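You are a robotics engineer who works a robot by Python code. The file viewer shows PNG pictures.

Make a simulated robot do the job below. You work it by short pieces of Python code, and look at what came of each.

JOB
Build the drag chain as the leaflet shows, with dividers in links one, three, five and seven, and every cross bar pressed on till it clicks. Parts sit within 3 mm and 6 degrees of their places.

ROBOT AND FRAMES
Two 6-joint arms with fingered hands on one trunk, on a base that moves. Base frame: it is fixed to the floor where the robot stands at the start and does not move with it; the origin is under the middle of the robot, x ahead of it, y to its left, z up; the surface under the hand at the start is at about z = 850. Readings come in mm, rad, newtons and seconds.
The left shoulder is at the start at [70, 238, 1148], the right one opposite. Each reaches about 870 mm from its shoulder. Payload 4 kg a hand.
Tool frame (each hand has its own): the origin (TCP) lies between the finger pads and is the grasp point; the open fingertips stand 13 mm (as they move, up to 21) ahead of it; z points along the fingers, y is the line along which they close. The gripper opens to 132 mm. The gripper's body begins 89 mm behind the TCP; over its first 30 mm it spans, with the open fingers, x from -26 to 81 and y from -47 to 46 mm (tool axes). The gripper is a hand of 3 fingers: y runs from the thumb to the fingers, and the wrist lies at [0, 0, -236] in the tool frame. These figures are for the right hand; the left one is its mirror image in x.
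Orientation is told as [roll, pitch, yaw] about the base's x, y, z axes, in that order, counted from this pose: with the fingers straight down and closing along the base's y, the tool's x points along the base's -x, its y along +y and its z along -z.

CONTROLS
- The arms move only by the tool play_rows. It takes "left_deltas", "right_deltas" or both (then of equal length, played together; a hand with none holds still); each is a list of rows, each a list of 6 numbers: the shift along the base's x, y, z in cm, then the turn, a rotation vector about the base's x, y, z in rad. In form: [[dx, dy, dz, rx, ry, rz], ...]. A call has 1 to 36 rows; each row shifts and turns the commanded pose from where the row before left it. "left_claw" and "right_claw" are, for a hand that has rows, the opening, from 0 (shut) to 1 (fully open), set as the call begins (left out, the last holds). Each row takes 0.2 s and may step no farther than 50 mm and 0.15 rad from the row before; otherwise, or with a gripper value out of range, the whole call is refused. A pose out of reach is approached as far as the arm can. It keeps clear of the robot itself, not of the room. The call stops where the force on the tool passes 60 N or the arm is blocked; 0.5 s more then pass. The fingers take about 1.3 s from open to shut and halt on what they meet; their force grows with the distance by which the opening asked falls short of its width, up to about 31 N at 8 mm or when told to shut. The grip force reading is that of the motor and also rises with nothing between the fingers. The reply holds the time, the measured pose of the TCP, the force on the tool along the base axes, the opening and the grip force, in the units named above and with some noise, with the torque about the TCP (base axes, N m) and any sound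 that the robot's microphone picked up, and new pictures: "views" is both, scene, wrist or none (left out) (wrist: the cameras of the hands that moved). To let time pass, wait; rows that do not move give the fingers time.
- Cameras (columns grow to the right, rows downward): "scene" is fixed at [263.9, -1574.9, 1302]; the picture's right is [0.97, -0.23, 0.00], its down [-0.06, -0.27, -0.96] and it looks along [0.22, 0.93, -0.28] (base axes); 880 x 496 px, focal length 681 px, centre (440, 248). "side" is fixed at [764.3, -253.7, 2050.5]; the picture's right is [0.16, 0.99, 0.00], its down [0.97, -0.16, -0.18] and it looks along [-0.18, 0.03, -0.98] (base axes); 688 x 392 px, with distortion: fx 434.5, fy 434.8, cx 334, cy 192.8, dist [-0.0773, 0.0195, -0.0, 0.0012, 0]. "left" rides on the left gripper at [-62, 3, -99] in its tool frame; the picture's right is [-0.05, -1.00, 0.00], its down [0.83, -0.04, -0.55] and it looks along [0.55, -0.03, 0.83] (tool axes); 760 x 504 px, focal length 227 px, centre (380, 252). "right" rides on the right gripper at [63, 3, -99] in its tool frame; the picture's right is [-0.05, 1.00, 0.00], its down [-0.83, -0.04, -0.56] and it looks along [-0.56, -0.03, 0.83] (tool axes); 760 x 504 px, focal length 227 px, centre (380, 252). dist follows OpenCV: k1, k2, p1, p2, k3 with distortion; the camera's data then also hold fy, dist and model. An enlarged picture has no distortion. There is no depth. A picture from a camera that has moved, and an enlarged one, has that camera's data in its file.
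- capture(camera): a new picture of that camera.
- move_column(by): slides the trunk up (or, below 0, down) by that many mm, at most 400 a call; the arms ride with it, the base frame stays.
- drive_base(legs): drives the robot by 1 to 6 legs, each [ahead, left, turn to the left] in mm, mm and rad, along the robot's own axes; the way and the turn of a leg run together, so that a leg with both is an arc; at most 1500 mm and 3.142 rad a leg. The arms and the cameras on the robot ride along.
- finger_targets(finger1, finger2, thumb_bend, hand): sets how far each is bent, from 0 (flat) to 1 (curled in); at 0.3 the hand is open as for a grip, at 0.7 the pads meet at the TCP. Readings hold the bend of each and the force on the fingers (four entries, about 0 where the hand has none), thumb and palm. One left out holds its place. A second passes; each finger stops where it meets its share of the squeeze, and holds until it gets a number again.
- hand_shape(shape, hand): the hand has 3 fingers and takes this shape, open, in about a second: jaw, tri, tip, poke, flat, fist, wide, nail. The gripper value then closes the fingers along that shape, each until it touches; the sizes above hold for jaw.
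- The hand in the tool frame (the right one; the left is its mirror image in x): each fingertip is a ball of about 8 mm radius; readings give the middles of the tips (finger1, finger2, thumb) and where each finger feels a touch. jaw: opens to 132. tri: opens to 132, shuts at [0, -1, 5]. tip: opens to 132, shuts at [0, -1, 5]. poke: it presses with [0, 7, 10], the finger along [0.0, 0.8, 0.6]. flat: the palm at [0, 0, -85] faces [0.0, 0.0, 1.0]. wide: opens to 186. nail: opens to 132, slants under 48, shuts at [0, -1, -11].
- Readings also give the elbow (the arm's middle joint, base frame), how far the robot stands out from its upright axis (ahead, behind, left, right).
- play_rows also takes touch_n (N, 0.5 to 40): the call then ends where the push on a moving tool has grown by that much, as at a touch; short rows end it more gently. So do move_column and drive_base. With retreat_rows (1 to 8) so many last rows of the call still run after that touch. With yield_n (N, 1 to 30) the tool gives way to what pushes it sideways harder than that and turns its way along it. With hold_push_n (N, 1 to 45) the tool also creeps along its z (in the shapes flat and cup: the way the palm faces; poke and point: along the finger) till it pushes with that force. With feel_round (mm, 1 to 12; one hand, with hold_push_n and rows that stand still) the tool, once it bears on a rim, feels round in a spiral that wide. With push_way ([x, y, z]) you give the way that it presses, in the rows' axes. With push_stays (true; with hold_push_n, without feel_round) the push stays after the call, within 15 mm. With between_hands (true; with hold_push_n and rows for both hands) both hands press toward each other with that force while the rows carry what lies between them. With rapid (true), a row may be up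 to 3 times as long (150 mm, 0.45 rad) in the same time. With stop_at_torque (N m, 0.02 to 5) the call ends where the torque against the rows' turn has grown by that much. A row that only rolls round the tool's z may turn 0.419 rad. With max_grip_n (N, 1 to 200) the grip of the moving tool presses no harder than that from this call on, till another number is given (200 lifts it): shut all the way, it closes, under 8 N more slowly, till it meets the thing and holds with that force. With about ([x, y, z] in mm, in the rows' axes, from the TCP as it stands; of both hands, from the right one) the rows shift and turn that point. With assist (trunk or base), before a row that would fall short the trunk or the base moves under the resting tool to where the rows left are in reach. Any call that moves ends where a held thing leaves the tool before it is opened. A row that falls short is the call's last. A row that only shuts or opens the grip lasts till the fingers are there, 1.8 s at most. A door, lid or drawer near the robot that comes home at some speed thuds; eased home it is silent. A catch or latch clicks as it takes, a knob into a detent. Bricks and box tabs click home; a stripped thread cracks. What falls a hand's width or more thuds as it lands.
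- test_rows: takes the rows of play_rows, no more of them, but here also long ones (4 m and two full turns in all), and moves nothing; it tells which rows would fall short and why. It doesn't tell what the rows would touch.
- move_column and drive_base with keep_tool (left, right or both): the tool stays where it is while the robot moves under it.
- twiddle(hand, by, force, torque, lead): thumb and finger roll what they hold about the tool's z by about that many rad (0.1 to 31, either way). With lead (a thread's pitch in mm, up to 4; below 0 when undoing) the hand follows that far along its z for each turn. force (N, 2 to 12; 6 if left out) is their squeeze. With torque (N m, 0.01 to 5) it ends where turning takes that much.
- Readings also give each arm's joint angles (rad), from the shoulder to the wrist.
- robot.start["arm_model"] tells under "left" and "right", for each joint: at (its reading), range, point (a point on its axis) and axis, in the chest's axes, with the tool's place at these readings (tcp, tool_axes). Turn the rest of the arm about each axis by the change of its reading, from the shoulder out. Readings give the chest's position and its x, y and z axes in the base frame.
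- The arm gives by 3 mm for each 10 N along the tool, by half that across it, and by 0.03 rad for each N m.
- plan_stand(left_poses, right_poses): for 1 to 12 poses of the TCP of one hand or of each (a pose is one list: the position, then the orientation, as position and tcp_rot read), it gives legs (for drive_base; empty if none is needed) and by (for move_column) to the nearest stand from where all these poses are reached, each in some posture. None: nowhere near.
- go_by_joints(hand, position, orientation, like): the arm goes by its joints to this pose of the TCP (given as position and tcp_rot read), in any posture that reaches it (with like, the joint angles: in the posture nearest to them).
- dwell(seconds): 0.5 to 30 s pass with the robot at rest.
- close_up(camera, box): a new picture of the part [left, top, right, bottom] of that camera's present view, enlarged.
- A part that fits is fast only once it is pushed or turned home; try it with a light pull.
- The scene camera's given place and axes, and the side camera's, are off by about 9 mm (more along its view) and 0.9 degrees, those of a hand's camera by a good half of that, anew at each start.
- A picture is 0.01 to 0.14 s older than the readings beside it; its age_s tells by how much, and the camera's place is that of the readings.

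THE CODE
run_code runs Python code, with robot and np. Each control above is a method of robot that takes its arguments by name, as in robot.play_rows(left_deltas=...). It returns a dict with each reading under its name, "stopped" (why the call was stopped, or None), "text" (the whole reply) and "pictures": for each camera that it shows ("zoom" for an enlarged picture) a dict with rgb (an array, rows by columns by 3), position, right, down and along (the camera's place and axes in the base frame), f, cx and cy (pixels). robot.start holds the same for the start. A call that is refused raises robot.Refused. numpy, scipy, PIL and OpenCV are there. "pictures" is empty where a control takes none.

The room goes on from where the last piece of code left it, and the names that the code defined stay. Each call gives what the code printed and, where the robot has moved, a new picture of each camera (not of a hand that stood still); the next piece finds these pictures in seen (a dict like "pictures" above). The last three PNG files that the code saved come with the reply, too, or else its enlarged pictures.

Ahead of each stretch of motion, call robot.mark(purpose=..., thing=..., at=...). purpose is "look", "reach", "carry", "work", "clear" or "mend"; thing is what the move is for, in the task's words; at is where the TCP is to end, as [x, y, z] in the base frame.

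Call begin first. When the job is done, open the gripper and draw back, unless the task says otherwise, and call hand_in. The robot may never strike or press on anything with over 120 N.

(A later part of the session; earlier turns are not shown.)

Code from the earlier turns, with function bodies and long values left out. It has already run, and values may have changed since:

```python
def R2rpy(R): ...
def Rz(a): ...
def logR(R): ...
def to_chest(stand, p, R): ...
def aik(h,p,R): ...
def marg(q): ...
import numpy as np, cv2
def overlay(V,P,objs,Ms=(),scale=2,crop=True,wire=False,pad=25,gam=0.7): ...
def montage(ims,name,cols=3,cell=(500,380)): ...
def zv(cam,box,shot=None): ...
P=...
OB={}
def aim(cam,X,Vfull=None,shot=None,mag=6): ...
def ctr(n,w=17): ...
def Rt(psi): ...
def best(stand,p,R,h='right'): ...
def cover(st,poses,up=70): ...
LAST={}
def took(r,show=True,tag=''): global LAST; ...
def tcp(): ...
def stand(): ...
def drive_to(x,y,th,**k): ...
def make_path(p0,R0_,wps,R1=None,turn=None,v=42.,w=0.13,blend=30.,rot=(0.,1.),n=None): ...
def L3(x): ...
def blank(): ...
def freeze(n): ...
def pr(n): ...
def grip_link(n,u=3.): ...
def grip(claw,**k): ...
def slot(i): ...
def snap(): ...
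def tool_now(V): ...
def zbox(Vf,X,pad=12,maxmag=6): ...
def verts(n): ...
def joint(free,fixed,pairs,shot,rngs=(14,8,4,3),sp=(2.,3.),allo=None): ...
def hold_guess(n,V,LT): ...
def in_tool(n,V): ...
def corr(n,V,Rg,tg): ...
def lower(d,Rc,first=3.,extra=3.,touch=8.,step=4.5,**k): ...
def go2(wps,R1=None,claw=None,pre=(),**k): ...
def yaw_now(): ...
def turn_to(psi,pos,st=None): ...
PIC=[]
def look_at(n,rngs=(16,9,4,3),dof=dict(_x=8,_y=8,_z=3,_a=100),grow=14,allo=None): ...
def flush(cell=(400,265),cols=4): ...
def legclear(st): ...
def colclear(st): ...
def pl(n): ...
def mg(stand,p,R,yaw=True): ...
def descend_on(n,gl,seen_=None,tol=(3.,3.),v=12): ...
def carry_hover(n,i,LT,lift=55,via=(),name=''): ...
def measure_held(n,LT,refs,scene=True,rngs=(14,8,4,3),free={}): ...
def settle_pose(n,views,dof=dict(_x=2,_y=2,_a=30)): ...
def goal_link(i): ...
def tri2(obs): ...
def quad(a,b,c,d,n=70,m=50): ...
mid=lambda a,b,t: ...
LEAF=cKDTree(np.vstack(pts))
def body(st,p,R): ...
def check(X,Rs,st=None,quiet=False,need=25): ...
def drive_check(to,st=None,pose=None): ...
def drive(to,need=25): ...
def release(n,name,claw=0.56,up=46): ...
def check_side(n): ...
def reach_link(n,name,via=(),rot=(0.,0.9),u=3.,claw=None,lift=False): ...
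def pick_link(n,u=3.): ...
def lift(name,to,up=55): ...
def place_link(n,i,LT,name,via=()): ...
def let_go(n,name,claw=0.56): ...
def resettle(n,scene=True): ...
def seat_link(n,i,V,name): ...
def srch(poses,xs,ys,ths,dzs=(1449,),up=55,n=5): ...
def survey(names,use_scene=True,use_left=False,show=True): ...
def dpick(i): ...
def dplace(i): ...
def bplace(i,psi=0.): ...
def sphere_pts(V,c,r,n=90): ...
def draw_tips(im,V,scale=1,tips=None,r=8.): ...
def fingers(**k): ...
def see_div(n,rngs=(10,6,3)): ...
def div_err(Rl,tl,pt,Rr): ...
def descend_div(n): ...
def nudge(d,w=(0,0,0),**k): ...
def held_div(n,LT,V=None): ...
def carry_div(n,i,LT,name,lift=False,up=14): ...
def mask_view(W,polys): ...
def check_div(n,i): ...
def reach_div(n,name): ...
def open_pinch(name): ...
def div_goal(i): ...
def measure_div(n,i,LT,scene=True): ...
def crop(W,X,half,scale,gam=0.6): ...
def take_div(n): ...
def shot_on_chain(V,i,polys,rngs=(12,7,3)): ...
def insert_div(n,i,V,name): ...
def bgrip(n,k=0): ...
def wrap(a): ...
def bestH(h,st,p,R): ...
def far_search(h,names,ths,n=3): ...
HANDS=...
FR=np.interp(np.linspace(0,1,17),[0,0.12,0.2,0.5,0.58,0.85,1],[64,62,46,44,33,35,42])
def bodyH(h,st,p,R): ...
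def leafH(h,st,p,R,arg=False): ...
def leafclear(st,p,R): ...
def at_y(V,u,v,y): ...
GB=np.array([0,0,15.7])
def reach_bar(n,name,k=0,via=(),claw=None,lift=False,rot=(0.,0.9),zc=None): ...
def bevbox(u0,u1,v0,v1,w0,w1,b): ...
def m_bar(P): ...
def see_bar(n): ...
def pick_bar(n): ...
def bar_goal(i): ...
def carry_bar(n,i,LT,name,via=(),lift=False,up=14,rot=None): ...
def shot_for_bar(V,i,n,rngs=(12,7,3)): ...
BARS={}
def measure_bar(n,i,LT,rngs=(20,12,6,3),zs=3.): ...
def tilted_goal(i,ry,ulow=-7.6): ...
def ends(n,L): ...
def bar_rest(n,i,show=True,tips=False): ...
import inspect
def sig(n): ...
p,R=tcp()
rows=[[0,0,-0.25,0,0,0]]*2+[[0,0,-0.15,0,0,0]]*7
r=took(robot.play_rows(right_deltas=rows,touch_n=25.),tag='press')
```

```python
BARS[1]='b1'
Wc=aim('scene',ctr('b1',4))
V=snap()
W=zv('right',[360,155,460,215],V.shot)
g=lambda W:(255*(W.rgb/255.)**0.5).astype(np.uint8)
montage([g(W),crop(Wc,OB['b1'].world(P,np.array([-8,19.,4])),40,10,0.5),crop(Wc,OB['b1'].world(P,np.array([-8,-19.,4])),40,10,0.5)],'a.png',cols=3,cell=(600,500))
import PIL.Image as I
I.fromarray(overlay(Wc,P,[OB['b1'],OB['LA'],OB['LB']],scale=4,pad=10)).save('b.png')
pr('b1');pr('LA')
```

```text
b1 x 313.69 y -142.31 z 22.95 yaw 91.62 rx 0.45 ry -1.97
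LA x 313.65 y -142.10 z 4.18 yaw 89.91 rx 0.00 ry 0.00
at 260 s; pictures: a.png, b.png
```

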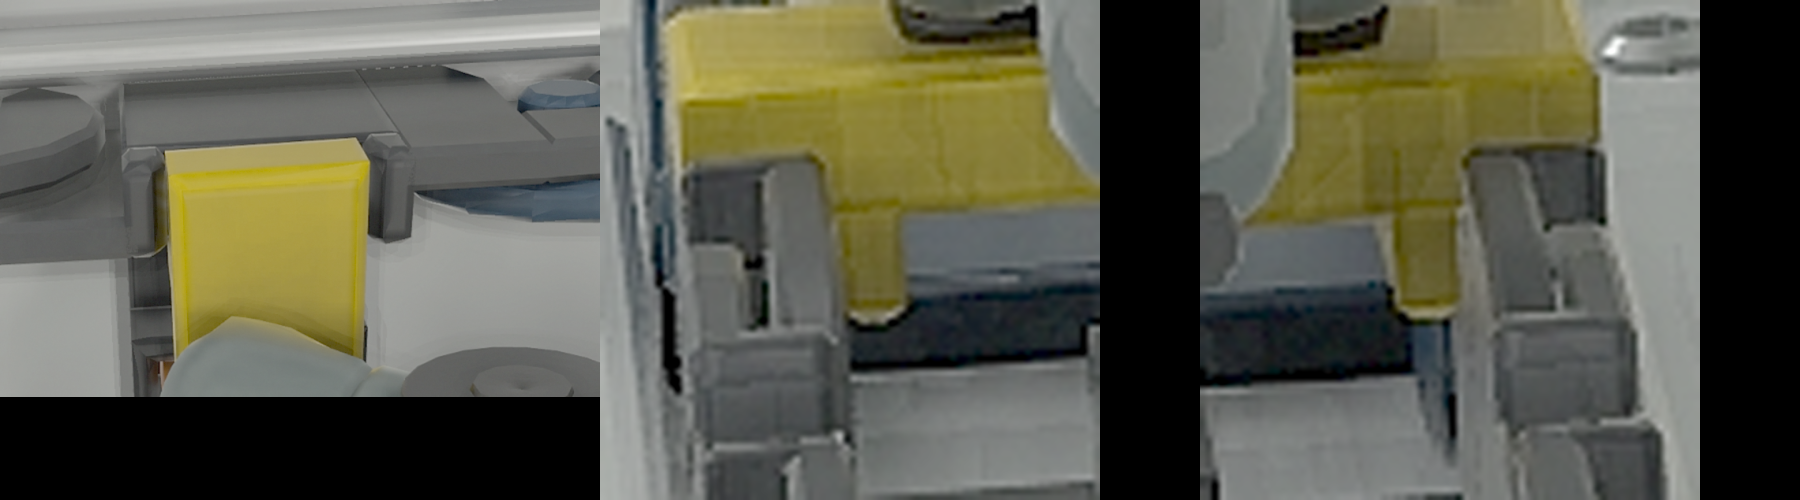

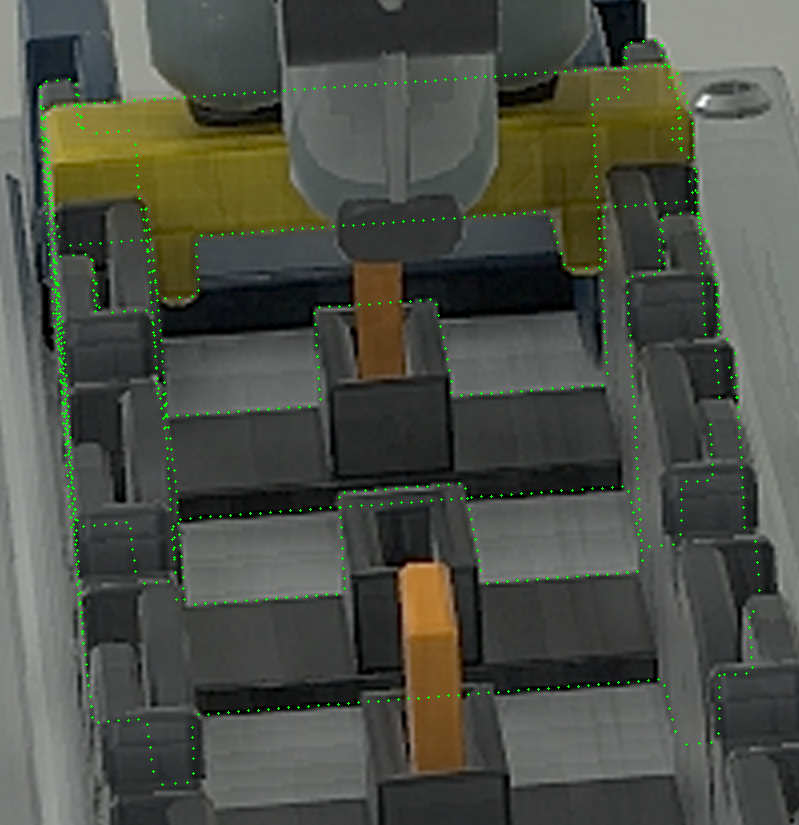

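```python
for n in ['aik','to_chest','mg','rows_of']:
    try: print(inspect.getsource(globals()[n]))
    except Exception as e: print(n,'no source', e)
am=robot.start['arm_model']['right']
print(am)
for h in('left','right'):
  for st in [(240,-200,0,1449),(240,200,0,1449),(240,-200,0,1250),(240,200,0,1250)]:
    p,psi=bgrip('b6',1)
    pc,Rc=to_chest(st,p,Rt(psi))
    print(h,st,[(f,np.round(q,2).tolist(),(Rz(st[2])@el+[st[0],st[1],st[3]]).round().tolist()) for f,q,el in aik(h,pc,Rc)])
print(HANDS,FR)
blank()
```

```text
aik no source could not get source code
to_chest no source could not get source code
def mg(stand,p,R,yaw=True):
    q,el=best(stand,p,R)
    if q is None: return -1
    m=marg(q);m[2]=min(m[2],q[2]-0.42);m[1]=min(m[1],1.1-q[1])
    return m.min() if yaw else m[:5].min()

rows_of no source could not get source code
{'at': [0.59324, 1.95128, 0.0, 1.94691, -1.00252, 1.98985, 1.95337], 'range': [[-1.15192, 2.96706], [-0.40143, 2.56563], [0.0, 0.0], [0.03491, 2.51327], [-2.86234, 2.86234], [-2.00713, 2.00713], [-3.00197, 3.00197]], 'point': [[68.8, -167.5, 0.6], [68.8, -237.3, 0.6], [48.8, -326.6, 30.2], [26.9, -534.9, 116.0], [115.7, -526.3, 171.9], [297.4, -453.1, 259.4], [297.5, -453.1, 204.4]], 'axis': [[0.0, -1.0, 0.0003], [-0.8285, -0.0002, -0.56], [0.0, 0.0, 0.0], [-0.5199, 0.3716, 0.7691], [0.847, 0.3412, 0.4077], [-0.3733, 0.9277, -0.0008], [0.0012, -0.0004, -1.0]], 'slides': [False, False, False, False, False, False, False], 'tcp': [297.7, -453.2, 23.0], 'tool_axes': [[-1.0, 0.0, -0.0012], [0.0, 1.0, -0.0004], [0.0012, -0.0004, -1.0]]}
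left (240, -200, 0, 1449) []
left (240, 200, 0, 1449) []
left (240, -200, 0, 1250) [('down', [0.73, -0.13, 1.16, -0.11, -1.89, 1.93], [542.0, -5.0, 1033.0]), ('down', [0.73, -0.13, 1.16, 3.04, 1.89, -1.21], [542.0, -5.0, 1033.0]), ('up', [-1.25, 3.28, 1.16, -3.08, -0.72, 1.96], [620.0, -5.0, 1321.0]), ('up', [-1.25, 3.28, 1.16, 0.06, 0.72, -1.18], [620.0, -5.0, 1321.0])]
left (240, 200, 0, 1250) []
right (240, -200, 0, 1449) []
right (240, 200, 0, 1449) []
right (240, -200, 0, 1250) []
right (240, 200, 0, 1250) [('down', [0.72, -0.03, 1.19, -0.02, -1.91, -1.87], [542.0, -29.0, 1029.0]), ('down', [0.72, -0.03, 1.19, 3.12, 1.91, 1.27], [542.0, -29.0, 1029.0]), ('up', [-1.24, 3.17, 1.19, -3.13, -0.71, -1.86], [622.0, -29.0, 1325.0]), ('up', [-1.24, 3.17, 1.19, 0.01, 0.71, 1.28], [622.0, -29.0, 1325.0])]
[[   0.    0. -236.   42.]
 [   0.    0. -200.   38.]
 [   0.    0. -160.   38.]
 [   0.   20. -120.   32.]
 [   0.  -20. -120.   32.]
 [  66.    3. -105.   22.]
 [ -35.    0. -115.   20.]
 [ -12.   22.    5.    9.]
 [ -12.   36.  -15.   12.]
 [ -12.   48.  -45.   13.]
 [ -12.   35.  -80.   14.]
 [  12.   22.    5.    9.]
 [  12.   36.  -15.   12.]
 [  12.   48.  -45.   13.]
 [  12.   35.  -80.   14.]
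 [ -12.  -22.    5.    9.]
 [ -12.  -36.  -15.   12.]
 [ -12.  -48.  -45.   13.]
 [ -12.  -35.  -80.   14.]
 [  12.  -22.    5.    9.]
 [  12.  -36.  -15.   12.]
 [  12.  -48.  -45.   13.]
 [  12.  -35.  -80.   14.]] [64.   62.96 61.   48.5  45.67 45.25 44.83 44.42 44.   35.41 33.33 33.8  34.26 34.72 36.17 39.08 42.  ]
at 260 s; pictures: none, as the robot has not moved
```

```python
import time
RNG=np.array([[-1.15192, 2.96706], [-0.40143, 2.56563], [0.03491, 2.51327], [-2.86234, 2.86234], [-2.00713, 2.00713], [-3.00197, 3.00197]])
print(robot.start['arm_model']['left']['range'])
def sols(h,st,p,R):
    pc,Rc=to_chest(st,p,R);out=[]
    for fam,q,el in aik(h,pc,Rc):
        q=np.array(q);m=np.minimum(q-RNG[:,0],RNG[:,1]-q)
        out.append((fam,q,Rz(st[2])@el+[st[0],st[1],st[3]],m))
    return out
def bodyE(h,st,p,R,el):
    sg=1 if h=='left' else -1;sh=Rz(st[2])@[68.8,sg*237.6,0]+[st[0],st[1],st[3]];w=p-236*R[:,2];t=np.linspace(0,1,17)[:,None]
    return np.vstack([np.c_[(HANDS[:,:3]*[-sg,1,1])@R.T+p,HANDS[:,3]],np.c_[el+(w-el)*t,FR],np.c_[sh+(el-sh)*t,np.full(17,55)]])
def leafE(h,st,p,R,el):
    B=bodyE(h,st,p,R,el);return (LEAF.query(B[:,:3])[0]-B[:,3]).min()
t0=time.time()
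res={}
for h in('left','right'):
  for nm in('b6',):
    out=[]
    for th in range(-90,91,15):
        t=np.radians(th);xm=colclear((0,0,t))
        for x in (xm-30,xm-100):
            for y in range(-560,200,40):
                if legclear(np.array((x,y,t)))<40: continue
                for z in (1050,1150,1250,1350,1450):
                    st=(x,y,t,z);p,psi=bgrip(nm,1)
                    for fam,q,el,m in sols(h,st,p,Rt(psi)):
                        if fam!='up' or m[:5].min()<0.03: continue
                        out.append((round(leafE(h,st,p,Rt(psi),el)),round(float(m[:5].min()),2),round(x),y,th,z,q.round(2).tolist(),el.round().tolist()))
    out.sort(reverse=True);print(h,nm,len(out));[print('  ',o) for o in out[:8]]
print(time.time()-t0)
blank()
```

```text
[[-1.15192, 2.96706], [-0.40143, 2.56563], [0.0, 0.0], [0.03491, 2.51327], [-2.86234, 2.86234], [-2.00713, 2.00713], [-3.00197, 3.00197]]
left b6 142
   (87, 0.16, 200, -200, -30, 1250, [-0.99, 2.4, 1.56, 2.41, -0.59, 2.39], [672.0, 52.0, 1355.0])
   (87, 0.16, 200, -200, -30, 1250, [-0.99, 2.4, 1.56, -0.73, 0.59, -0.75], [672.0, 52.0, 1355.0])
   (87, 0.04, 200, -160, -30, 1250, [-1.03, 2.53, 1.56, 2.54, -0.55, 2.39], [679.0, 51.0, 1360.0])
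   (87, 0.04, 200, -160, -30, 1250, [-1.03, 2.53, 1.56, -0.6, 0.55, -0.76], [679.0, 51.0, 1360.0])
   (86, 0.21, 200, -240, -30, 1250, [-0.94, 2.27, 1.55, 2.28, -0.64, 2.38], [661.0, 53.0, 1347.0])
   (86, 0.21, 200, -240, -30, 1250, [-0.94, 2.27, 1.55, -0.86, 0.64, -0.76], [661.0, 53.0, 1347.0])
   (84, 0.1, 172, -280, -45, 1350, [-1.05, 1.76, 1.31, 2.14, -0.61, 2.21], [658.0, 15.0, 1354.0])
   (84, 0.1, 172, -280, -45, 1350, [-1.05, 1.76, 1.31, -1.0, 0.61, -0.93], [658.0, 15.0, 1354.0])
right b6 96
   (75, 0.14, 145, -160, 60, 1250, [-1.01, 2.28, 1.4, 2.44, -0.68, -1.03], [693.0, -175.0, 1336.0])
   (75, 0.14, 145, -160, 60, 1250, [-1.01, 2.28, 1.4, -0.7, 0.68, 2.11], [693.0, -175.0, 1336.0])
   (73, 0.23, 122, -120, 75, 1350, [-0.92, 1.61, 1.27, 1.97, -0.72, -1.03], [687.0, -170.0, 1335.0])
   (73, 0.23, 122, -120, 75, 1350, [-0.92, 1.61, 1.27, -1.17, 0.72, 2.11], [687.0, -170.0, 1335.0])
   (72, 0.25, 145, -120, 60, 1250, [-0.9, 2.11, 1.48, 2.21, -0.72, -0.95], [697.0, -189.0, 1329.0])
   (72, 0.25, 145, -120, 60, 1250, [-0.9, 2.11, 1.48, -0.94, 0.72, 2.19], [697.0, -189.0, 1329.0])
   (71, 0.05, 145, -200, 60, 1250, [-1.1, 2.41, 1.31, 2.64, -0.69, -1.1], [683.0, -169.0, 1333.0])
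   (71, 0.05, 145, -200, 60, 1250, [-1.1, 2.41, 1.31, -0.5, 0.69, 2.04], [683.0, -169.0, 1333.0])
0.9864773750305176
at 260 s; pictures: none, as the robot has not moved
```

```python
import dis
_db=robot.drive_base
class Stop(Exception): pass
def legs_of(to):
    got={}
    class Fake:
        def __getattr__(s,k): return getattr(_rb,k)
        def drive_base(s,**k): got.update(k);raise Stop
    global robot
    _rb=robot;robot=Fake()
    try: drive_to(*to)
    except Stop: pass
    finally: robot=_rb
    return got
st=stand();print(st)
print(legs_of((st[0]+300*np.cos(st[2]),st[1]+300*np.sin(st[2]),st[2]+0.8)))
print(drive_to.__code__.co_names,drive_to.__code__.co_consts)
def pick_opts(nm,z,ths=range(20,101,5),n=3,dx=(30,50,80)):
    out=[]
    for th in ths:
        t=np.radians(th);xm=colclear((0,0,t))
        for x in [xm-d for d in dx]:
            for y in range(-520,-40,20):
                if legclear(np.array((x,y,t)))<35: continue
                st=(x,y,t,z)
                for k in(0,1):
                    p,psi=bgrip(nm,k);q,el=best(st,p,Rt(psi))
                    if q is None: continue
                    m=marg(q);m[2]=q[2]-0.3;m[1]=min(m[1],1.2-q[1])
                    if m.min()<0: continue
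                    c=leafH('right',st,p,Rt(psi));out.append((round(min(m.min()*200,c)),round(float(m.min()),2),round(c),round(x),y,th,k,round(np.degrees(wrap(psi))),np.round(q,2).tolist()))
    out.sort(reverse=True);return out[:n]
for nm in('b4','b5','b6','b7'):
    for z in(1449,1470,1490):
        print(nm,z);[print('   ',o) for o in pick_opts(nm,z,n=2)]
blank()
```

```text
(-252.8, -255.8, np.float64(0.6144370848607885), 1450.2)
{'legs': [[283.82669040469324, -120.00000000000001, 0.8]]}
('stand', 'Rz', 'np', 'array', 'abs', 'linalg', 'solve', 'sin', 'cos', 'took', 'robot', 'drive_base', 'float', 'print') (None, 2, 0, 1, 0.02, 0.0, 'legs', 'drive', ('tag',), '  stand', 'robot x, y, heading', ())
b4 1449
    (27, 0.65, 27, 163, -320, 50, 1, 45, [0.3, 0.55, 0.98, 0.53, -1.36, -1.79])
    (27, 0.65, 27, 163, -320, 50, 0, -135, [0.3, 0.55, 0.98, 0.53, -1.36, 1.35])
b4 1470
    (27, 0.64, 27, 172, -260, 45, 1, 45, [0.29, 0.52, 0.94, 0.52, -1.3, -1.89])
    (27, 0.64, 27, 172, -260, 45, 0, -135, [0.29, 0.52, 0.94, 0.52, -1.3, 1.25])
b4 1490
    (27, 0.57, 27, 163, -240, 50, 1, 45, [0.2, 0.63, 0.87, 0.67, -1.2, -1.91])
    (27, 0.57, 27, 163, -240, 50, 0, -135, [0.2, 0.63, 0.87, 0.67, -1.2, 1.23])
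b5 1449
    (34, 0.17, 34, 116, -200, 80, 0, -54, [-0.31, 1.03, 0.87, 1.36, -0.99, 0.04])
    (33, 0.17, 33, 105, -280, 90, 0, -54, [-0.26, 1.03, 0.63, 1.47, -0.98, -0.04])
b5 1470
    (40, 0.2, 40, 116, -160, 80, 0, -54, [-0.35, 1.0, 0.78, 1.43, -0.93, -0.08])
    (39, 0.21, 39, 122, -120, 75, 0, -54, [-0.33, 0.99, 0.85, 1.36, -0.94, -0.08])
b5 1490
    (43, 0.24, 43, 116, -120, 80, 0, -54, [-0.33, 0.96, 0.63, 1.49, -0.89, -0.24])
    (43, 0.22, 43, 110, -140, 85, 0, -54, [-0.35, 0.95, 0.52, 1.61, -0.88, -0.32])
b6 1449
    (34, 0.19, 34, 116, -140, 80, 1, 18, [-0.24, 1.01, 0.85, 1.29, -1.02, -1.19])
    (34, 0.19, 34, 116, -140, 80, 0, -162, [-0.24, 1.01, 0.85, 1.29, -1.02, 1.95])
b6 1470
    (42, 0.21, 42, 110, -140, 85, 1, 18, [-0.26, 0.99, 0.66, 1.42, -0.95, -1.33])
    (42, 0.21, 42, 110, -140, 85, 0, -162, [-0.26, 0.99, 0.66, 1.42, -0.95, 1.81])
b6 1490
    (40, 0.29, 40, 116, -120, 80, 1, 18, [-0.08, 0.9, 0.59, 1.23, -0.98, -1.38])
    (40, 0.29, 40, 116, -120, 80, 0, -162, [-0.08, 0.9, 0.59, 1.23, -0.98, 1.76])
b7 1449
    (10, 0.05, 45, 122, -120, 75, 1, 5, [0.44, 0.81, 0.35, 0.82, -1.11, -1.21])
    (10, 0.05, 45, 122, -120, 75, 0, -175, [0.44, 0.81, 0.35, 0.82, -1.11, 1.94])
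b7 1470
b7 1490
at 260 s; pictures: none, as the robot has not moved
```

```python
t0=time.time()
for nm in('b2','b3','b4'):
    for i in(7,6,5):
        bp=bgrip(nm,1)
        o=srch([(bp[0],wrap(bp[1])),bplace(i)],range(-120,200,20),range(-560,-160,20),range(10,91,10),dzs=(1449,),up=50,n=3)
        print(nm,i,o)
print(time.time()-t0)
blank()
```

```text
b2 7 [(0.21, 0, -520, 50, 1449), (0.2, 0, -500, 50, 1449), (0.17, 20, -440, 40, 1449)]
b2 6 [(0.22, 0, -460, 50, 1449), (0.18, 0, -440, 50, 1449), (0.17, 20, -380, 40, 1449)]
b2 5 [(0.17, -20, -560, 60, 1449), (0.15, 0, -420, 50, 1449), (0.14, 40, -320, 40, 1449)]
b3 7 []
b3 6 []
b3 5 []
b4 7 []
b4 6 []
b4 5 []
9.473815202713013
at 260 s; pictures: none, as the robot has not moved
```

```python
def xr(pose,th,y,m0=0.15,up=50,z=1449):
    xs=[x for x in range(-260,220,10) if colclear((x,0,np.radians(th)))>=32 and legclear(np.array((x,y,np.radians(th))))>=40 and cover((x,y,np.radians(th),z),[pose],up)>=m0]
    return '%4d..%4d'%(xs[0],xs[-1]) if xs else '    -     '
ys=list(range(-520,-79,40))
for th in(30,40,50):
    print('th',th,'     ',' '.join('%10d'%y for y in ys))
    for nm in('b2','b3','b4'):
        bp=bgrip(nm,1);print('  %-8s'%nm,' '.join(xr((bp[0],wrap(bp[1])),th,y) for y in ys))
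    for i in range(7,1,-1): print('  link %d  '%i,' '.join(xr(bplace(i),th,y) for y in ys))
print(marg(np.array([0.3,0.,1.3,0,-1.6,0])))
blank()
```

```text
th 30             -520       -480       -440       -400       -360       -320       -280       -240       -200       -160       -120        -80
  b2         50.. 150   50.. 190   40.. 190   40.. 190   40.. 190   50.. 190   60.. 160   70.. 120   90.. 100     -          -          -     
  b3           -       190.. 190  180.. 190  180.. 190  180.. 190  180.. 190  190.. 190  190.. 190     -          -          -          -     
  b4           -          -          -          -          -       190.. 190  180.. 190  170.. 190     -          -          -          -     
  link 7   -260..-120 -260.. -70 -260.. -30 -260..  30 -260..  20 -260..  10 -260..  10 -260..-220     -          -          -          -     
  link 6   -260..-170 -260..-130 -260.. -90 -260.. -40 -260..  10 -260..  30 -260..  10 -260..  10 -260..-190 -260..-260     -          -     
  link 5   -260..-220 -260..-180 -260..-150 -260..-110 -260.. -60 -260.. -10 -260..  40 -260..  20 -260..  10 -260..  20 -260..-230     -     
  link 4       -      -260..-230 -260..-200 -260..-160 -260..-120 -260.. -80 -260.. -30 -260..  20 -260..  30 -260..  10 -260..  10 -260..-200
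  link 3       -          -      -260..-240 -260..-210 -260..-180 -260..-140 -260..-100 -260.. -50 -260..   0 -260..  40 -260..  20 -260..  10
  link 2       -          -          -      -250..-250 -260..-220 -260..-190 -260..-150 -260..-120 -260.. -70 -260.. -20 -260..  30 -260..  20
th 40             -520       -480       -440       -400       -360       -320       -280       -240       -200       -160       -120        -80
  b2         20.. 140   20.. 170   20.. 170   20.. 140   20..  80   30..  50     -          -          -          -          -          -     
  b3           -       160.. 170  150.. 170  150.. 170  150.. 170  160.. 170  170.. 170     -          -          -          -          -     
  b4           -          -          -          -       170.. 170  150.. 170  140.. 170  130.. 170  130.. 170  120.. 150     -          -     
  link 7   -260.. -50 -260.. -10 -260..  30 -260..   0 -260.. -20     -          -          -          -          -          -          -     
  link 6   -260.. -90 -260.. -60 -260.. -20 -260..  10 -260..  10 -260.. -10 -260.. -20     -          -          -          -          -     
  link 5   -260..-130 -260..-100 -260.. -70 -260.. -40 -260..   0 -260..  30 -260..   0 -260.. -20     -          -          -          -     
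  link 4   -260..-160 -260..-140 -260..-110 -260.. -80 -260.. -50 -260.. -20 -260..  20 -260..  10 -260.. -10  -40.. -20     -          -     
  link 3   -240..-190 -260..-170 -260..-150 -260..-120 -260..-100 -260.. -60 -260.. -30 -260..  10 -260..  20 -260.. -10 -260.. -20     -     
  link 2       -      -220..-200 -260..-180 -260..-160 -260..-130 -260..-110 -260.. -80 -260.. -40 -260.. -10 -260..  30 -260..   0 -260.. -10
th 50             -520       -480       -440       -400       -360       -320       -280       -240       -200       -160       -120        -80
  b2          0.. 120  -10..  60    0..  10     -          -          -          -          -          -          -          -          -     
  b3           -       130.. 160  130.. 160  130.. 150     -          -          -          -          -          -          -          -     
  b4           -          -          -       150.. 160  130.. 160  120.. 160  110.. 160  110.. 160  100.. 160  100.. 130     -          -     
  link 7   -260..   0 -260..  20 -260.. -20  -70.. -40     -          -          -          -          -          -          -          -     
  link 6   -260.. -30 -260.. -10 -260..  20 -260.. -10 -110.. -30     -          -          -          -          -          -          -     
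  link 5   -260.. -60 -260.. -40 -260.. -20 -260..  10 -260..  10 -160.. -20  -60.. -40     -          -          -          -          -     
  link 4   -260.. -90 -260.. -70 -260.. -50 -260.. -20 -260..   0 -260..  30 -260.. -10  -90.. -30     -          -          -          -     
  link 3   -260..-110 -260.. -90 -260.. -80 -260.. -60 -260.. -30 -260.. -10 -260..  20 -260..   0 -130.. -30  -50.. -40     -          -     
  link 2   -240..-130 -260..-120 -260..-100 -260.. -80 -260.. -60 -260.. -40 -260.. -20 -260..  10 -260..  20 -260.. -20  -70.. -30     -     
[1.45 0.4  1.21 2.86 0.41 3.  ]
at 260 s; pictures: none, as the robot has not moved
```

```python
def S(x,y,th,z=1449): return (x,y,np.radians(th),z)
def equiv(st,p,R,st0=None):
    """the pose that, from stand st0 (now), is the same arm posture as p,R from st"""
    s=np.array(st0 or stand());pc,Rc=to_chest(np.array(st),np.array(p,float),R)
    return Rz(s[2])@pc+[s[0],s[1],s[3]],Rz(s[2])@Rc
def test_rel(st,p,R):
    p1,R1=equiv(st,p,R);p0,R0_=tcp();q=best(st,p,R)[0]
    d=(R2rpy(R1)[2]-R2rpy(R0_)[2]+np.pi)%(2*np.pi)-np.pi
    d=min([d,d-2*np.pi,d+2*np.pi],key=lambda x:abs(LAST['right_joint angles'][6]-x-q[5]))
    r=robot.test_rows(right_deltas=[[0,0,4,0,0,0],[float(x) for x in np.r_[(p1-p0-[0,0,40])/10,0,0,d]]])
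    return np.round(q,2),r['text'][:200]
for st,poses in [(S(0,-460,50),[bgrip('b2',1),bplace(6)]),(S(15,-385,40),[bgrip('b2',1),bplace(6)]),(S(0,-510,50),[bgrip('b2',1),bplace(7)]),(S(140,-440,48),[bgrip('b3',1)]),(S(-20,-440,45),[bplace(7)])]:
    print(st)
    for p,psi in poses:
        for dz in(0,50): print('   ',*test_rel(st,p+[0,0,dz],Rt(wrap(psi))))
blank()
```

```text
(0, -460, np.float64(0.8726646259971648), 1449)
    [ 0.27  0.77  0.69  0.8  -1.2  -1.4 ] every row is in reach
right fingertips at the last pose, as now bent (base frame): [[422.0, -545.0, 857.0], [445.0, -549.0, 857.0], [427.0, -584.0, 857.0]]
    [ 0.14  0.88  0.96  0.91 -1.32 -1.27] every row is in reach
right fingertips at the last pose, as now bent (base frame): [[422.0, -545.0, 907.0], [445.0, -549.0, 907.0], [427.0, -584.0, 907.0]]
    [-0.59 -0.13  2.13 -0.11 -1.53 -0.77] every row is in reach
right fingertips at the last pose, as now bent (base frame): [[50.0, -281.0, 879.0], [74.0, -287.0, 879.0], [52.0, -320.0, 879.0]]
    [-0.6  -0.17  2.29 -0.14 -1.68 -0.81] every row is in reach
right fingertips at the last pose, as now bent (base frame): [[50.0, -281.0, 929.0], [74.0, -287.0, 929.0], [52.0, -320.0, 929.0]]
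(15, -385, np.float64(0.6981317007977318), 1449)
    [ 0.43  0.68  0.59  0.66 -1.21 -1.56] every row is in reach
right fingertips at the last pose, as now bent (base frame): [[440.0, -497.0, 857.0], [464.0, -497.0, 857.0], [452.0, -534.0, 857.0]]
    [ 0.3   0.77  0.89  0.75 -1.37 -1.43] every row is in reach
right fingertips at the last pose, as now bent (base frame): [[440.0, -497.0, 907.0], [464.0, -497.0, 907.0], [452.0, -534.0, 907.0]]
    [-0.68 -0.11  2.17 -0.09 -1.49 -0.94] every row is in reach
right fingertips at the last pose, as now bent (base frame): [[29.0, -302.0, 879.0], [52.0, -304.0, 879.0], [37.0, -339.0, 879.0]]
    [-0.7  -0.15  2.34 -0.12 -1.63 -0.98] every row is in reach
right fingertips at the last pose, as now bent (base frame): [[29.0, -302.0, 929.0], [52.0, -304.0, 929.0], [37.0, -339.0, 929.0]]
(0, -510, np.float64(0.8726646259971648), 1449)
    [ 0.36  0.7   0.69  0.69 -1.23 -1.34] every row is in reach
right fingertips at the last pose, as now bent (base frame): [[434.0, -497.0, 857.0], [458.0, -501.0, 857.0], [440.0, -535.0, 857.0]]
    [ 0.24  0.79  0.95  0.78 -1.37 -1.22] every row is in reach
right fingertips at the last pose, as now bent (base frame): [[434.0, -497.0, 907.0], [458.0, -501.0, 907.0], [440.0, -535.0, 907.0]]
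    [-0.61 -0.11  2.14 -0.09 -1.53 -0.76] every row is in reach
right fingertips at the last pose, as now bent (base frame): [[49.0, -287.0, 879.0], [72.0, -293.0, 879.0], [51.0, -326.0, 879.0]]
    [-0.62 -0.15  2.3  -0.12 -1.67 -0.8 ] every row is in reach
right fingertips at the last pose, as now bent (base frame): [[49.0, -287.0, 929.0], [72.0, -293.0, 929.0], [51.0, -326.0, 929.0]]
(140, -440, np.float64(0.8377580409572782), 1449)
    [ 0.34  0.71  0.7   0.71 -1.23 -2.23] every row is in reach
right fingertips at the last pose, as now bent (base frame): [[420.0, -516.0, 857.0], [439.0, -500.0, 857.0], [454.0, -536.0, 857.0]]
    [ 0.22  0.8   0.96  0.8  -1.37 -2.1 ] every row is in reach
right fingertips at the last pose, as now bent (base frame): [[420.0, -516.0, 907.0], [439.0, -500.0, 907.0], [454.0, -536.0, 907.0]]
(-20, -440, np.float64(0.7853981633974483), 1449)
    [-0.67  0.14  2.16  0.11 -1.49 -0.71] every row is in reach
right fingertips at the last pose, as now bent (base frame): [[58.0, -333.0, 879.0], [81.0, -337.0, 879.0], [63.0, -371.0, 879.0]]
    [-0.68  0.19  2.33  0.15 -1.63 -0.66] every row is in reach
right fingertips at the last pose, as now bent (base frame): [[58.0, -333.0, 929.0], [81.0, -337.0, 929.0], [63.0, -371.0, 929.0]]
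at 260 s; pictures: scene, side
```

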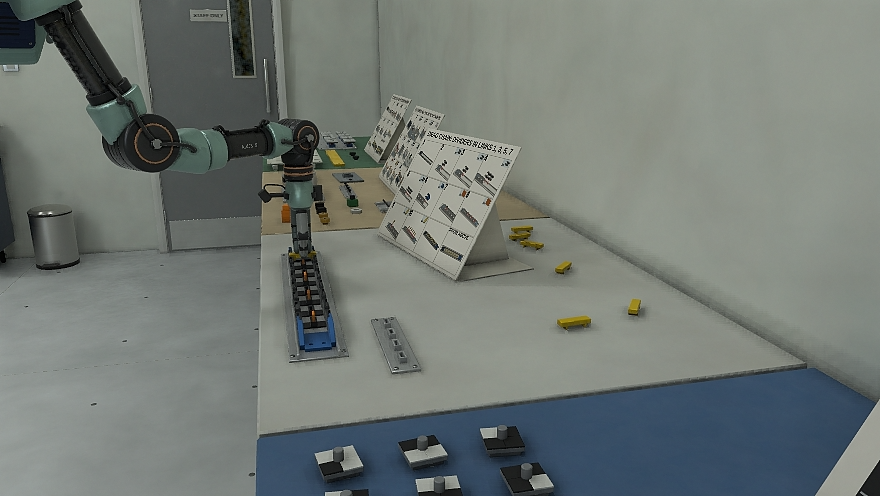

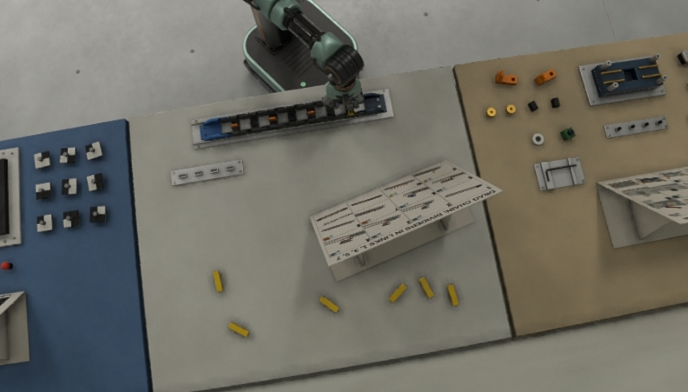

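```python
def arc(s0,to,n=14):
    """stands along one leg (constant twist)"""
    s0=np.array(s0,float);d=Rz(s0[2])[:2,:2].T@(np.array(to[:2])-s0[:2]);a=to[2]-s0[2]
    Vm=lambda a: np.eye(2) if abs(a)<1e-6 else np.array([[np.sin(a),np.cos(a)-1],[1-np.cos(a),np.sin(a)]])/a
    v=np.linalg.solve(Vm(a),d)
    return [np.r_[s0[:2]+Rz(s0[2])[:2,:2]@(Vm(a*t)@v*t),s0[2]+a*t,s0[3]] for t in np.linspace(0,1,n)],[float(v[0]),float(v[1]),float(a)]
def route(s0,tos,pose,show=True,n=16):
    """clearances (leaflet, legs, column) along the legs, and the legs"""
    s=np.array(s0,float);pc,Rc=to_chest(s,*pose);out=[];legs=[]
    for to in tos:
        U,leg=arc(s,to,n);legs.append(leg)
        for u in U: out.append((leafclear(u,Rz(u[2])@pc+[u[0],u[1],u[3]],Rz(u[2])@Rc),legclear(u[:3]),colclear(u[:3])))
        s=U[-1]
    out=np.min(out,0)
    if show: print('  route clearances (leaflet, legs, column)',out.round(),'hand ends at',(Rz(u[2])@pc+[u[0],u[1],u[3]]).round())
    return out,legs
def drive_route(tos,need=25):
    c,legs=route(stand(),tos,tcp());assert c.min()>need,c
    r=took(robot.drive_base(legs=legs),tag='drive');print('  stand',r['robot x, y, heading'])
    if r['stopped']: raise RuntimeError(r['stopped'])
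    return r
ZC=P['zt']+70
def preset(n,name,k,stp,claw=0.22,via=(),zc=None,rise=True,dry=False):
    """rise, and swing the arm to the posture that it will have over bar n at stand stp"""
    g,psi=bgrip(n,k);psi=wrap(psi);zc=zc or ZC;p,R=tcp();p1,R1=equiv(stp,np.r_[g[:2],zc],Rt(psi))
    w=([np.r_[p[:2],ZC+8]] if rise else [])+list(via)+[p1];kw=dict(turn=turn_to(R2rpy(R1)[2],p1),v=40,w=0.145,blend=([16] if rise else [])+[60]*len(via),rot=(0.1,0.95))
    if dry:
        X,Rs=make_path(p,R,w,R1,**kw);print(len(X),check(X,Rs),X[:8].round(),X[-1].round());return p1,R1
    robot.mark(purpose='reach',thing=name,at=L3(g));return go2(w,R1,claw=claw,**kw)
S1=S(12,-428,41,stand()[3])
for pose in(bgrip('b2',1),bplace(7)):
    for dz in(0,50): print(best(S1,pose[0]+[0,0,dz],Rt(wrap(pose[1])))[0].round(2))
pose=preset('b2','second cross bar',1,S1,dry=True)
print(route(stand(),[S1],pose))
blank()
```

```text
[ 0.46  0.64  0.61  0.6  -1.23 -1.49]
[ 0.34  0.72  0.9   0.68 -1.39 -1.37]
[-0.71 -0.02  2.18 -0.02 -1.47 -0.87]
[-0.73 -0.03  2.35 -0.02 -1.62 -0.88]
  rows 13 margins [1.4  0.43 0.89 2.17 0.32 1.64] jump 0.09 elbow zmin 1156
  leaflet clearance 189
14 0.31575468189631883 [[ 314. -162.  902.]
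 [ 314. -162.  908.]
 [ 316. -164.  925.]
 [ 327. -189.  930.]
 [ 342. -224.  929.]
 [ 357. -259.  928.]
 [ 373. -294.  927.]
 [ 388. -329.  927.]] [ 456. -482.  923.]
  route clearances (leaflet, legs, column) [182. 197. 197.] hand ends at [ 740. -581.  923.]
(array([182.44, 197.  , 197.18]), [[102.15822561148643, -299.0329137011791, 0.10114790845688659]])
at 260 s; pictures: none, as the robot has not moved
```

```python
preset('b2','second cross bar',1,S1)
drive_route([S1])
V,W,Rl,tl=see_bar('b2');pt,Rr=tool_now(V);print(tl+Rl@GB-pt,pt,tcp()[0],np.degrees(R2rpy(Rr)));flush()
```

```text
go(m0.32) t 263.3 pos [455.5, -483.8, 914.2] rot [-0.011, 0.009, -0.007] F [-0.2, 0.4, 0.3] w 28.4 g 0.1  
  route clearances (leaflet, legs, column) [182. 197. 197.] hand ends at [ 736. -585.  914.]
drive t 266.1 pos [739.9, -585.2, 913.1] rot [-0.011, 0.011, 0.098] F [0.2, -0.4, 0.2] w 28.4 g 0.1  
  stand [15.5, -433.0, 0.72]
  fit b2/ri 165/165 0.16
  seen b2 moved [-0.73 -0.36  0.28 -1.31]
[ -1.29   4.42 -44.73] [ 740.11 -586.03  913.41] [ 739.9 -585.2  913.1] [-0.53  0.58  5.57]
at 266 s; pictures: scene, right, left, side, a.png
```

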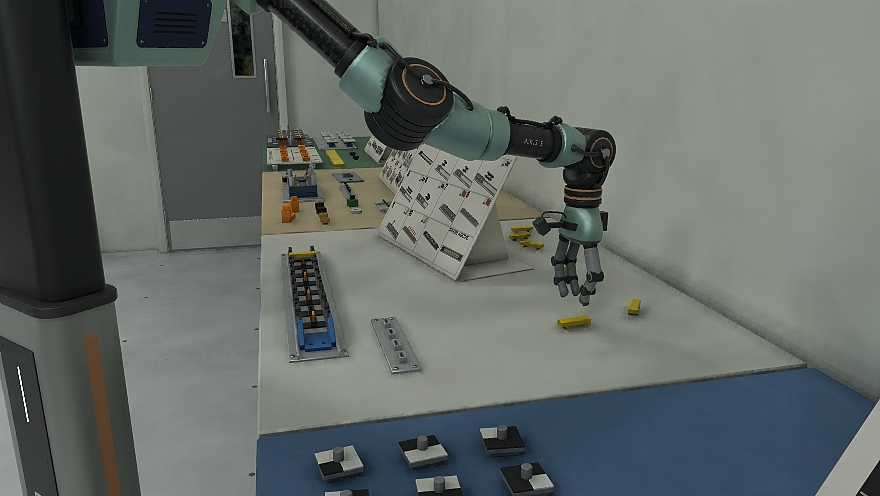

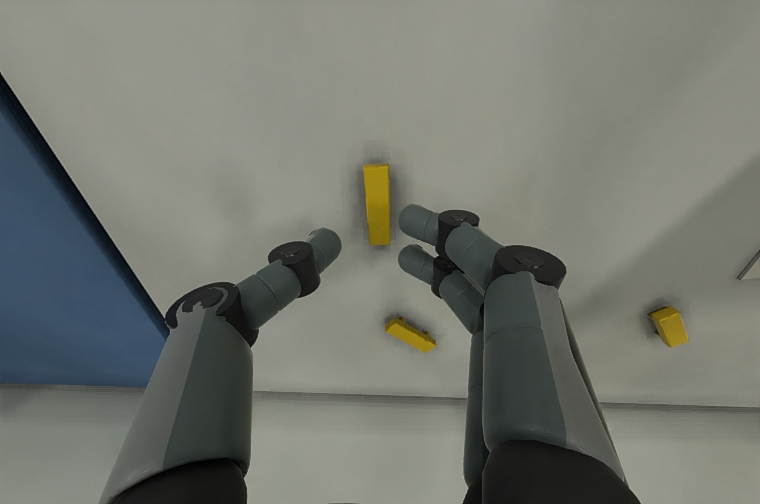

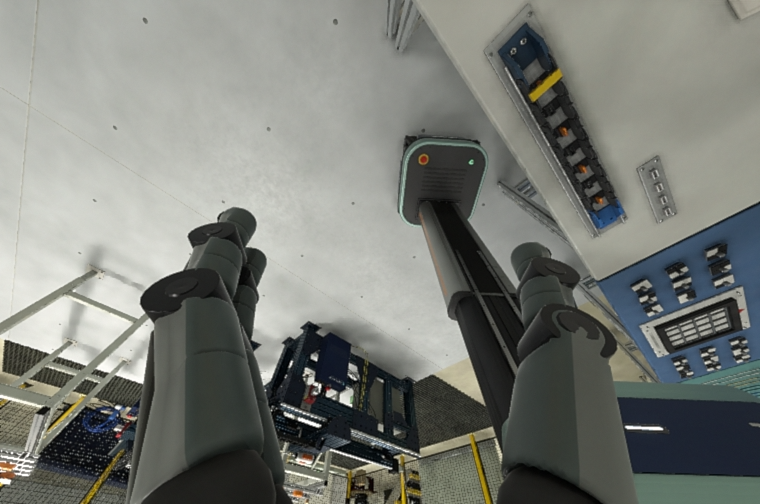

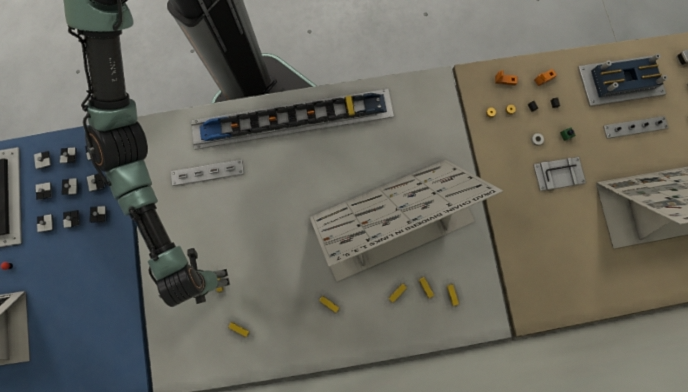

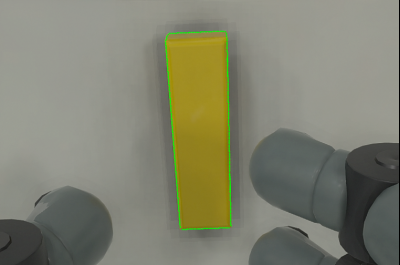

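```python
def pick_bar(n,F=10.):
    V,W,Rl,tl=see_bar(n);pt,Rr=tool_now(V);pt[2]=(pt[2]+tcp()[0][2])/2
    psi=np.arctan2(Rl[1,0],Rl[0,0])-np.pi/2;cur=R2rpy(Rr)[2];psi+=np.pi*np.round((cur-psi)/np.pi)
    d=tl+Rl@GB-pt;print('  shift',d);assert np.linalg.norm(d[:2])<20 and -70<d[2]<-20
    w=logR(Rt(psi)@Rr.T);first=-d[2]-20;m=max(2,int(np.ceil(np.hypot(first,np.linalg.norm(d[:2]))/9)))
    rows=[list(np.r_[d[:2]/10,-first/10,w]/m)]*m+[[0,0,-0.5,0,0,0]]*4
    r=took(robot.play_rows(right_deltas=[[float(x) for x in r] for r in rows],touch_n=4.),tag='lower');assert not r['stopped']
    V,W,Rl,tl=see_bar(n);pt,Rr=tool_now(V);e=Rr.T@(tl+Rl@GB-pt);print('  grip point in tool',e,'tcp z over table',tcp()[0][2]-P['zt'])
    if abs(e[0])>2.0 or abs(e[1])>2.5 or abs(e[2])>1.6:
        assert abs(e).max()<5;nudge(Rr@e);V,W,Rl,tl=see_bar(n);pt,Rr=tool_now(V);e=Rr.T@(tl+Rl@GB-pt);print('  grip point in tool',e)
    r=grip(0.,max_grip_n=F);print('  ',r['right_fingertips'],r['right_finger forces']);assert 8<r['right_grip_width']<19
    freeze(n);Rb=np.array([[0,1,0],[1,0,0],[0,0,-1.]]);return Rb,np.array([e[0],0.,GB[2]+e[2]])
LT=pick_bar('b2')
V=snap();PIC.append((255*(zv('right',[320,170,440,330],V.shot).rgb/255.)**0.7).astype(np.uint8))
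Wc=aim('scene',ctr('b2',5));PIC.append(overlay(Wc,P,[OB['b2']],scale=3,pad=30));flush(cell=(500,400),cols=4)
```

```text
fit b2/ri 165/165 0.16
  seen b2 moved [-0.72 -0.36  0.27 -1.3 ]
  shift [ -1.29   4.42 -44.58]
lower t 269.1 pos [740.2, -580.3, 869.2] rot [0.003, 0.0, 0.091] F [0.7, 0.3, 0.5] w 28.4 g 0.1  
  fit b2/ri 180/180 0.14
  seen b2 moved [-0.28 -0.26  0.42  0.11]
  grip point in tool [ 0.06 -0.08  1.17] tcp z over table 16.496788883973977
grip t 270.5 pos [740.2, -580.4, 869.1] rot [0.003, 0.0, 0.091] F [-0.2, -0.1, 0.6] w 12.9 g 9.7  
   [[11.4, 15.2, 4.1], [-11.9, 15.2, 4.2], [0.4, -12.5, 4.0]] [3.9, 4.4, 0.1, 0.0, 8.2, 0.1]
at 271 s; pictures: scene, right, side, a.png
```

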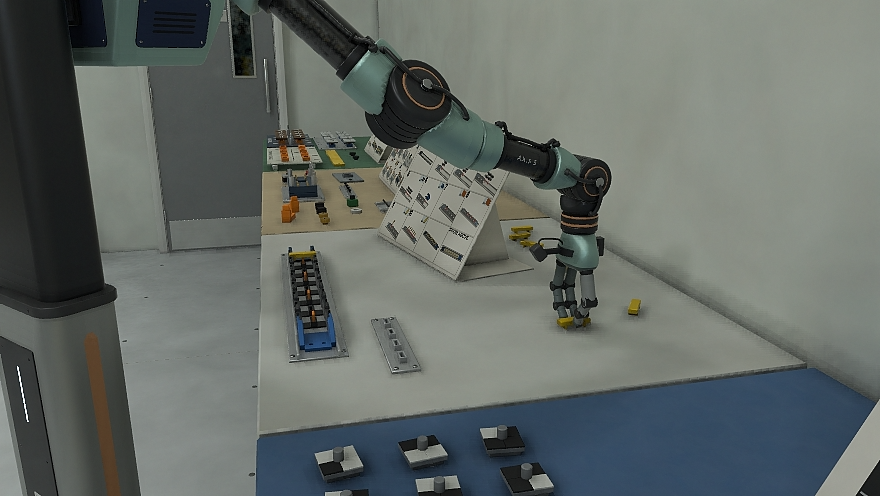

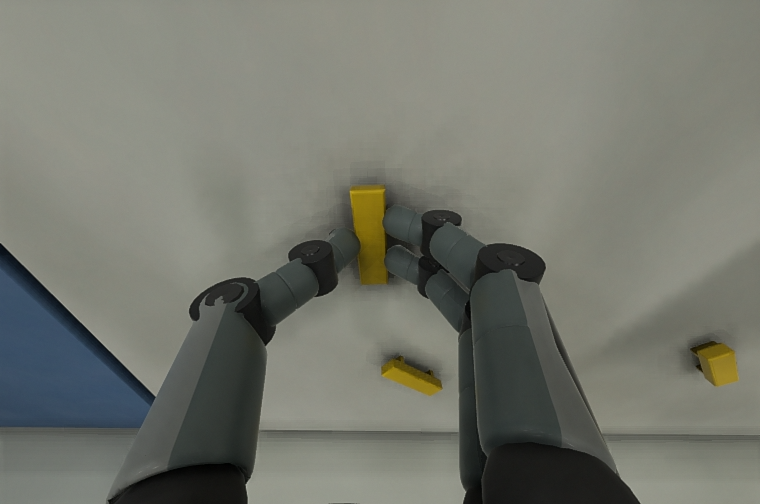

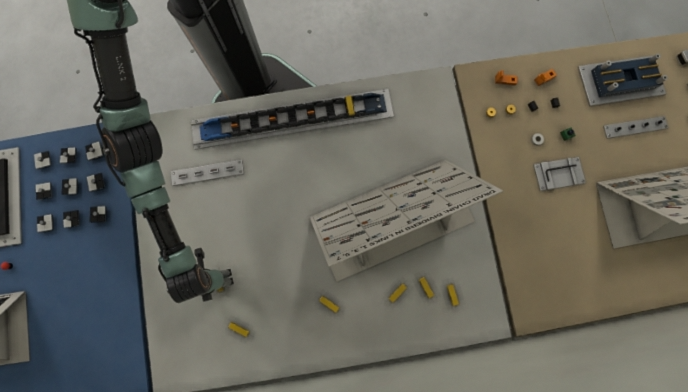

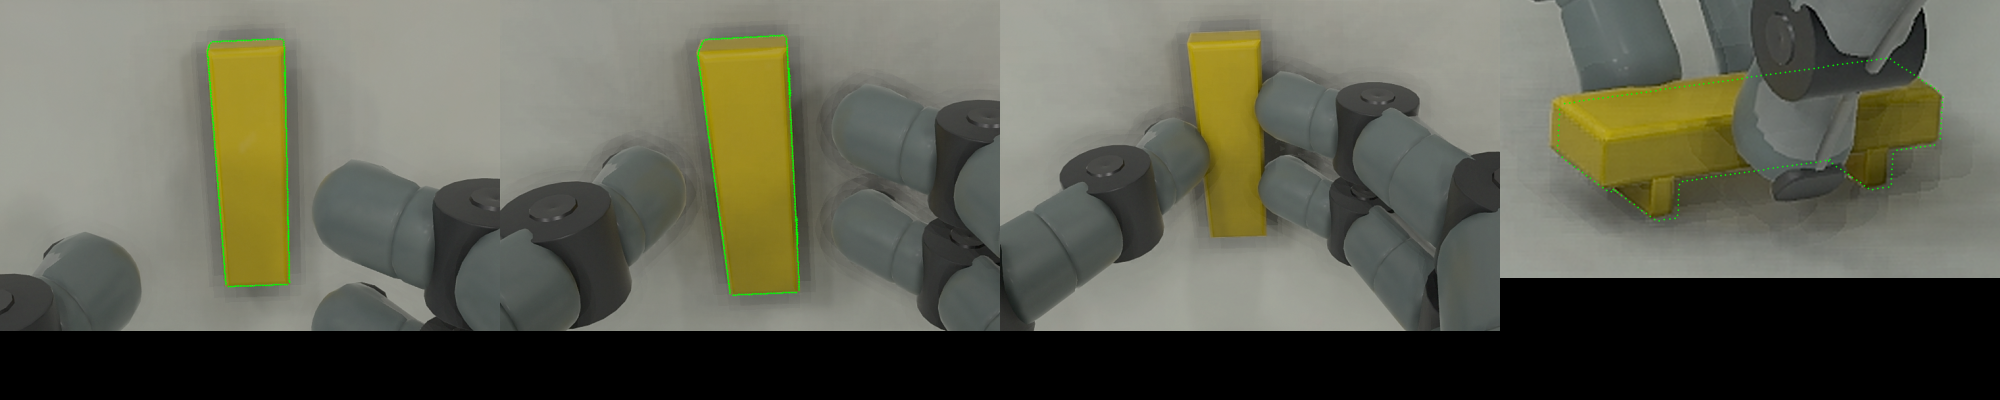

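```python
carry_bar('b2',7,LT,'cross bar on link seven',lift=True)
V=measure_bar('b2',7,LT);flush(cell=(700,500),cols=2)
print(LAST['right_fingertips'],LAST['right_finger forces'],LAST['right_joint angles'])
```

```text
go(m0.23) t 275.6 pos [309.7, -478.8, 906.7] rot [-0.006, -0.001, -0.008] F [-0.1, -0.9, -1.1] w 12.8 g 10.0  
Traceback (most recent call last):
  File "code106", line 2, in <module>
    V=measure_bar('b2',7,LT);flush(cell=(700,500),cols=2)
  File "code84", line 13, in measure_bar
    V=snap();hold_guess(n,V,LT);Wl=shot_for_bar(V,i,n);hold_guess(n,V,LT)
                                   ~~~~~~~~~~~~^^^^^^^
  File "code84", line 3, in shot_for_bar
    names=[CH[j] for j in range(max(0,i-2),min(8,i+2)+1)];Wl=mask_view(zbox(V,np.vstack([verts(m) for m in CH[i-1:i+2]]),pad=4),JAW_POLY);W5=mask_view(zbox(V,np.vstack([verts(m) for m in names]),pad=2),JAW_POLY)
                                                                                         ~~~~~^^^
  File "code36", line 13, in verts
    def verts(n): return flat(OB[n].prisms(P))
                              ~~~~~~~~~~~~^^^
TypeError: arc() takes from 2 to 3 positional arguments but 6 were given
at 276 s; pictures: scene, right, side
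```

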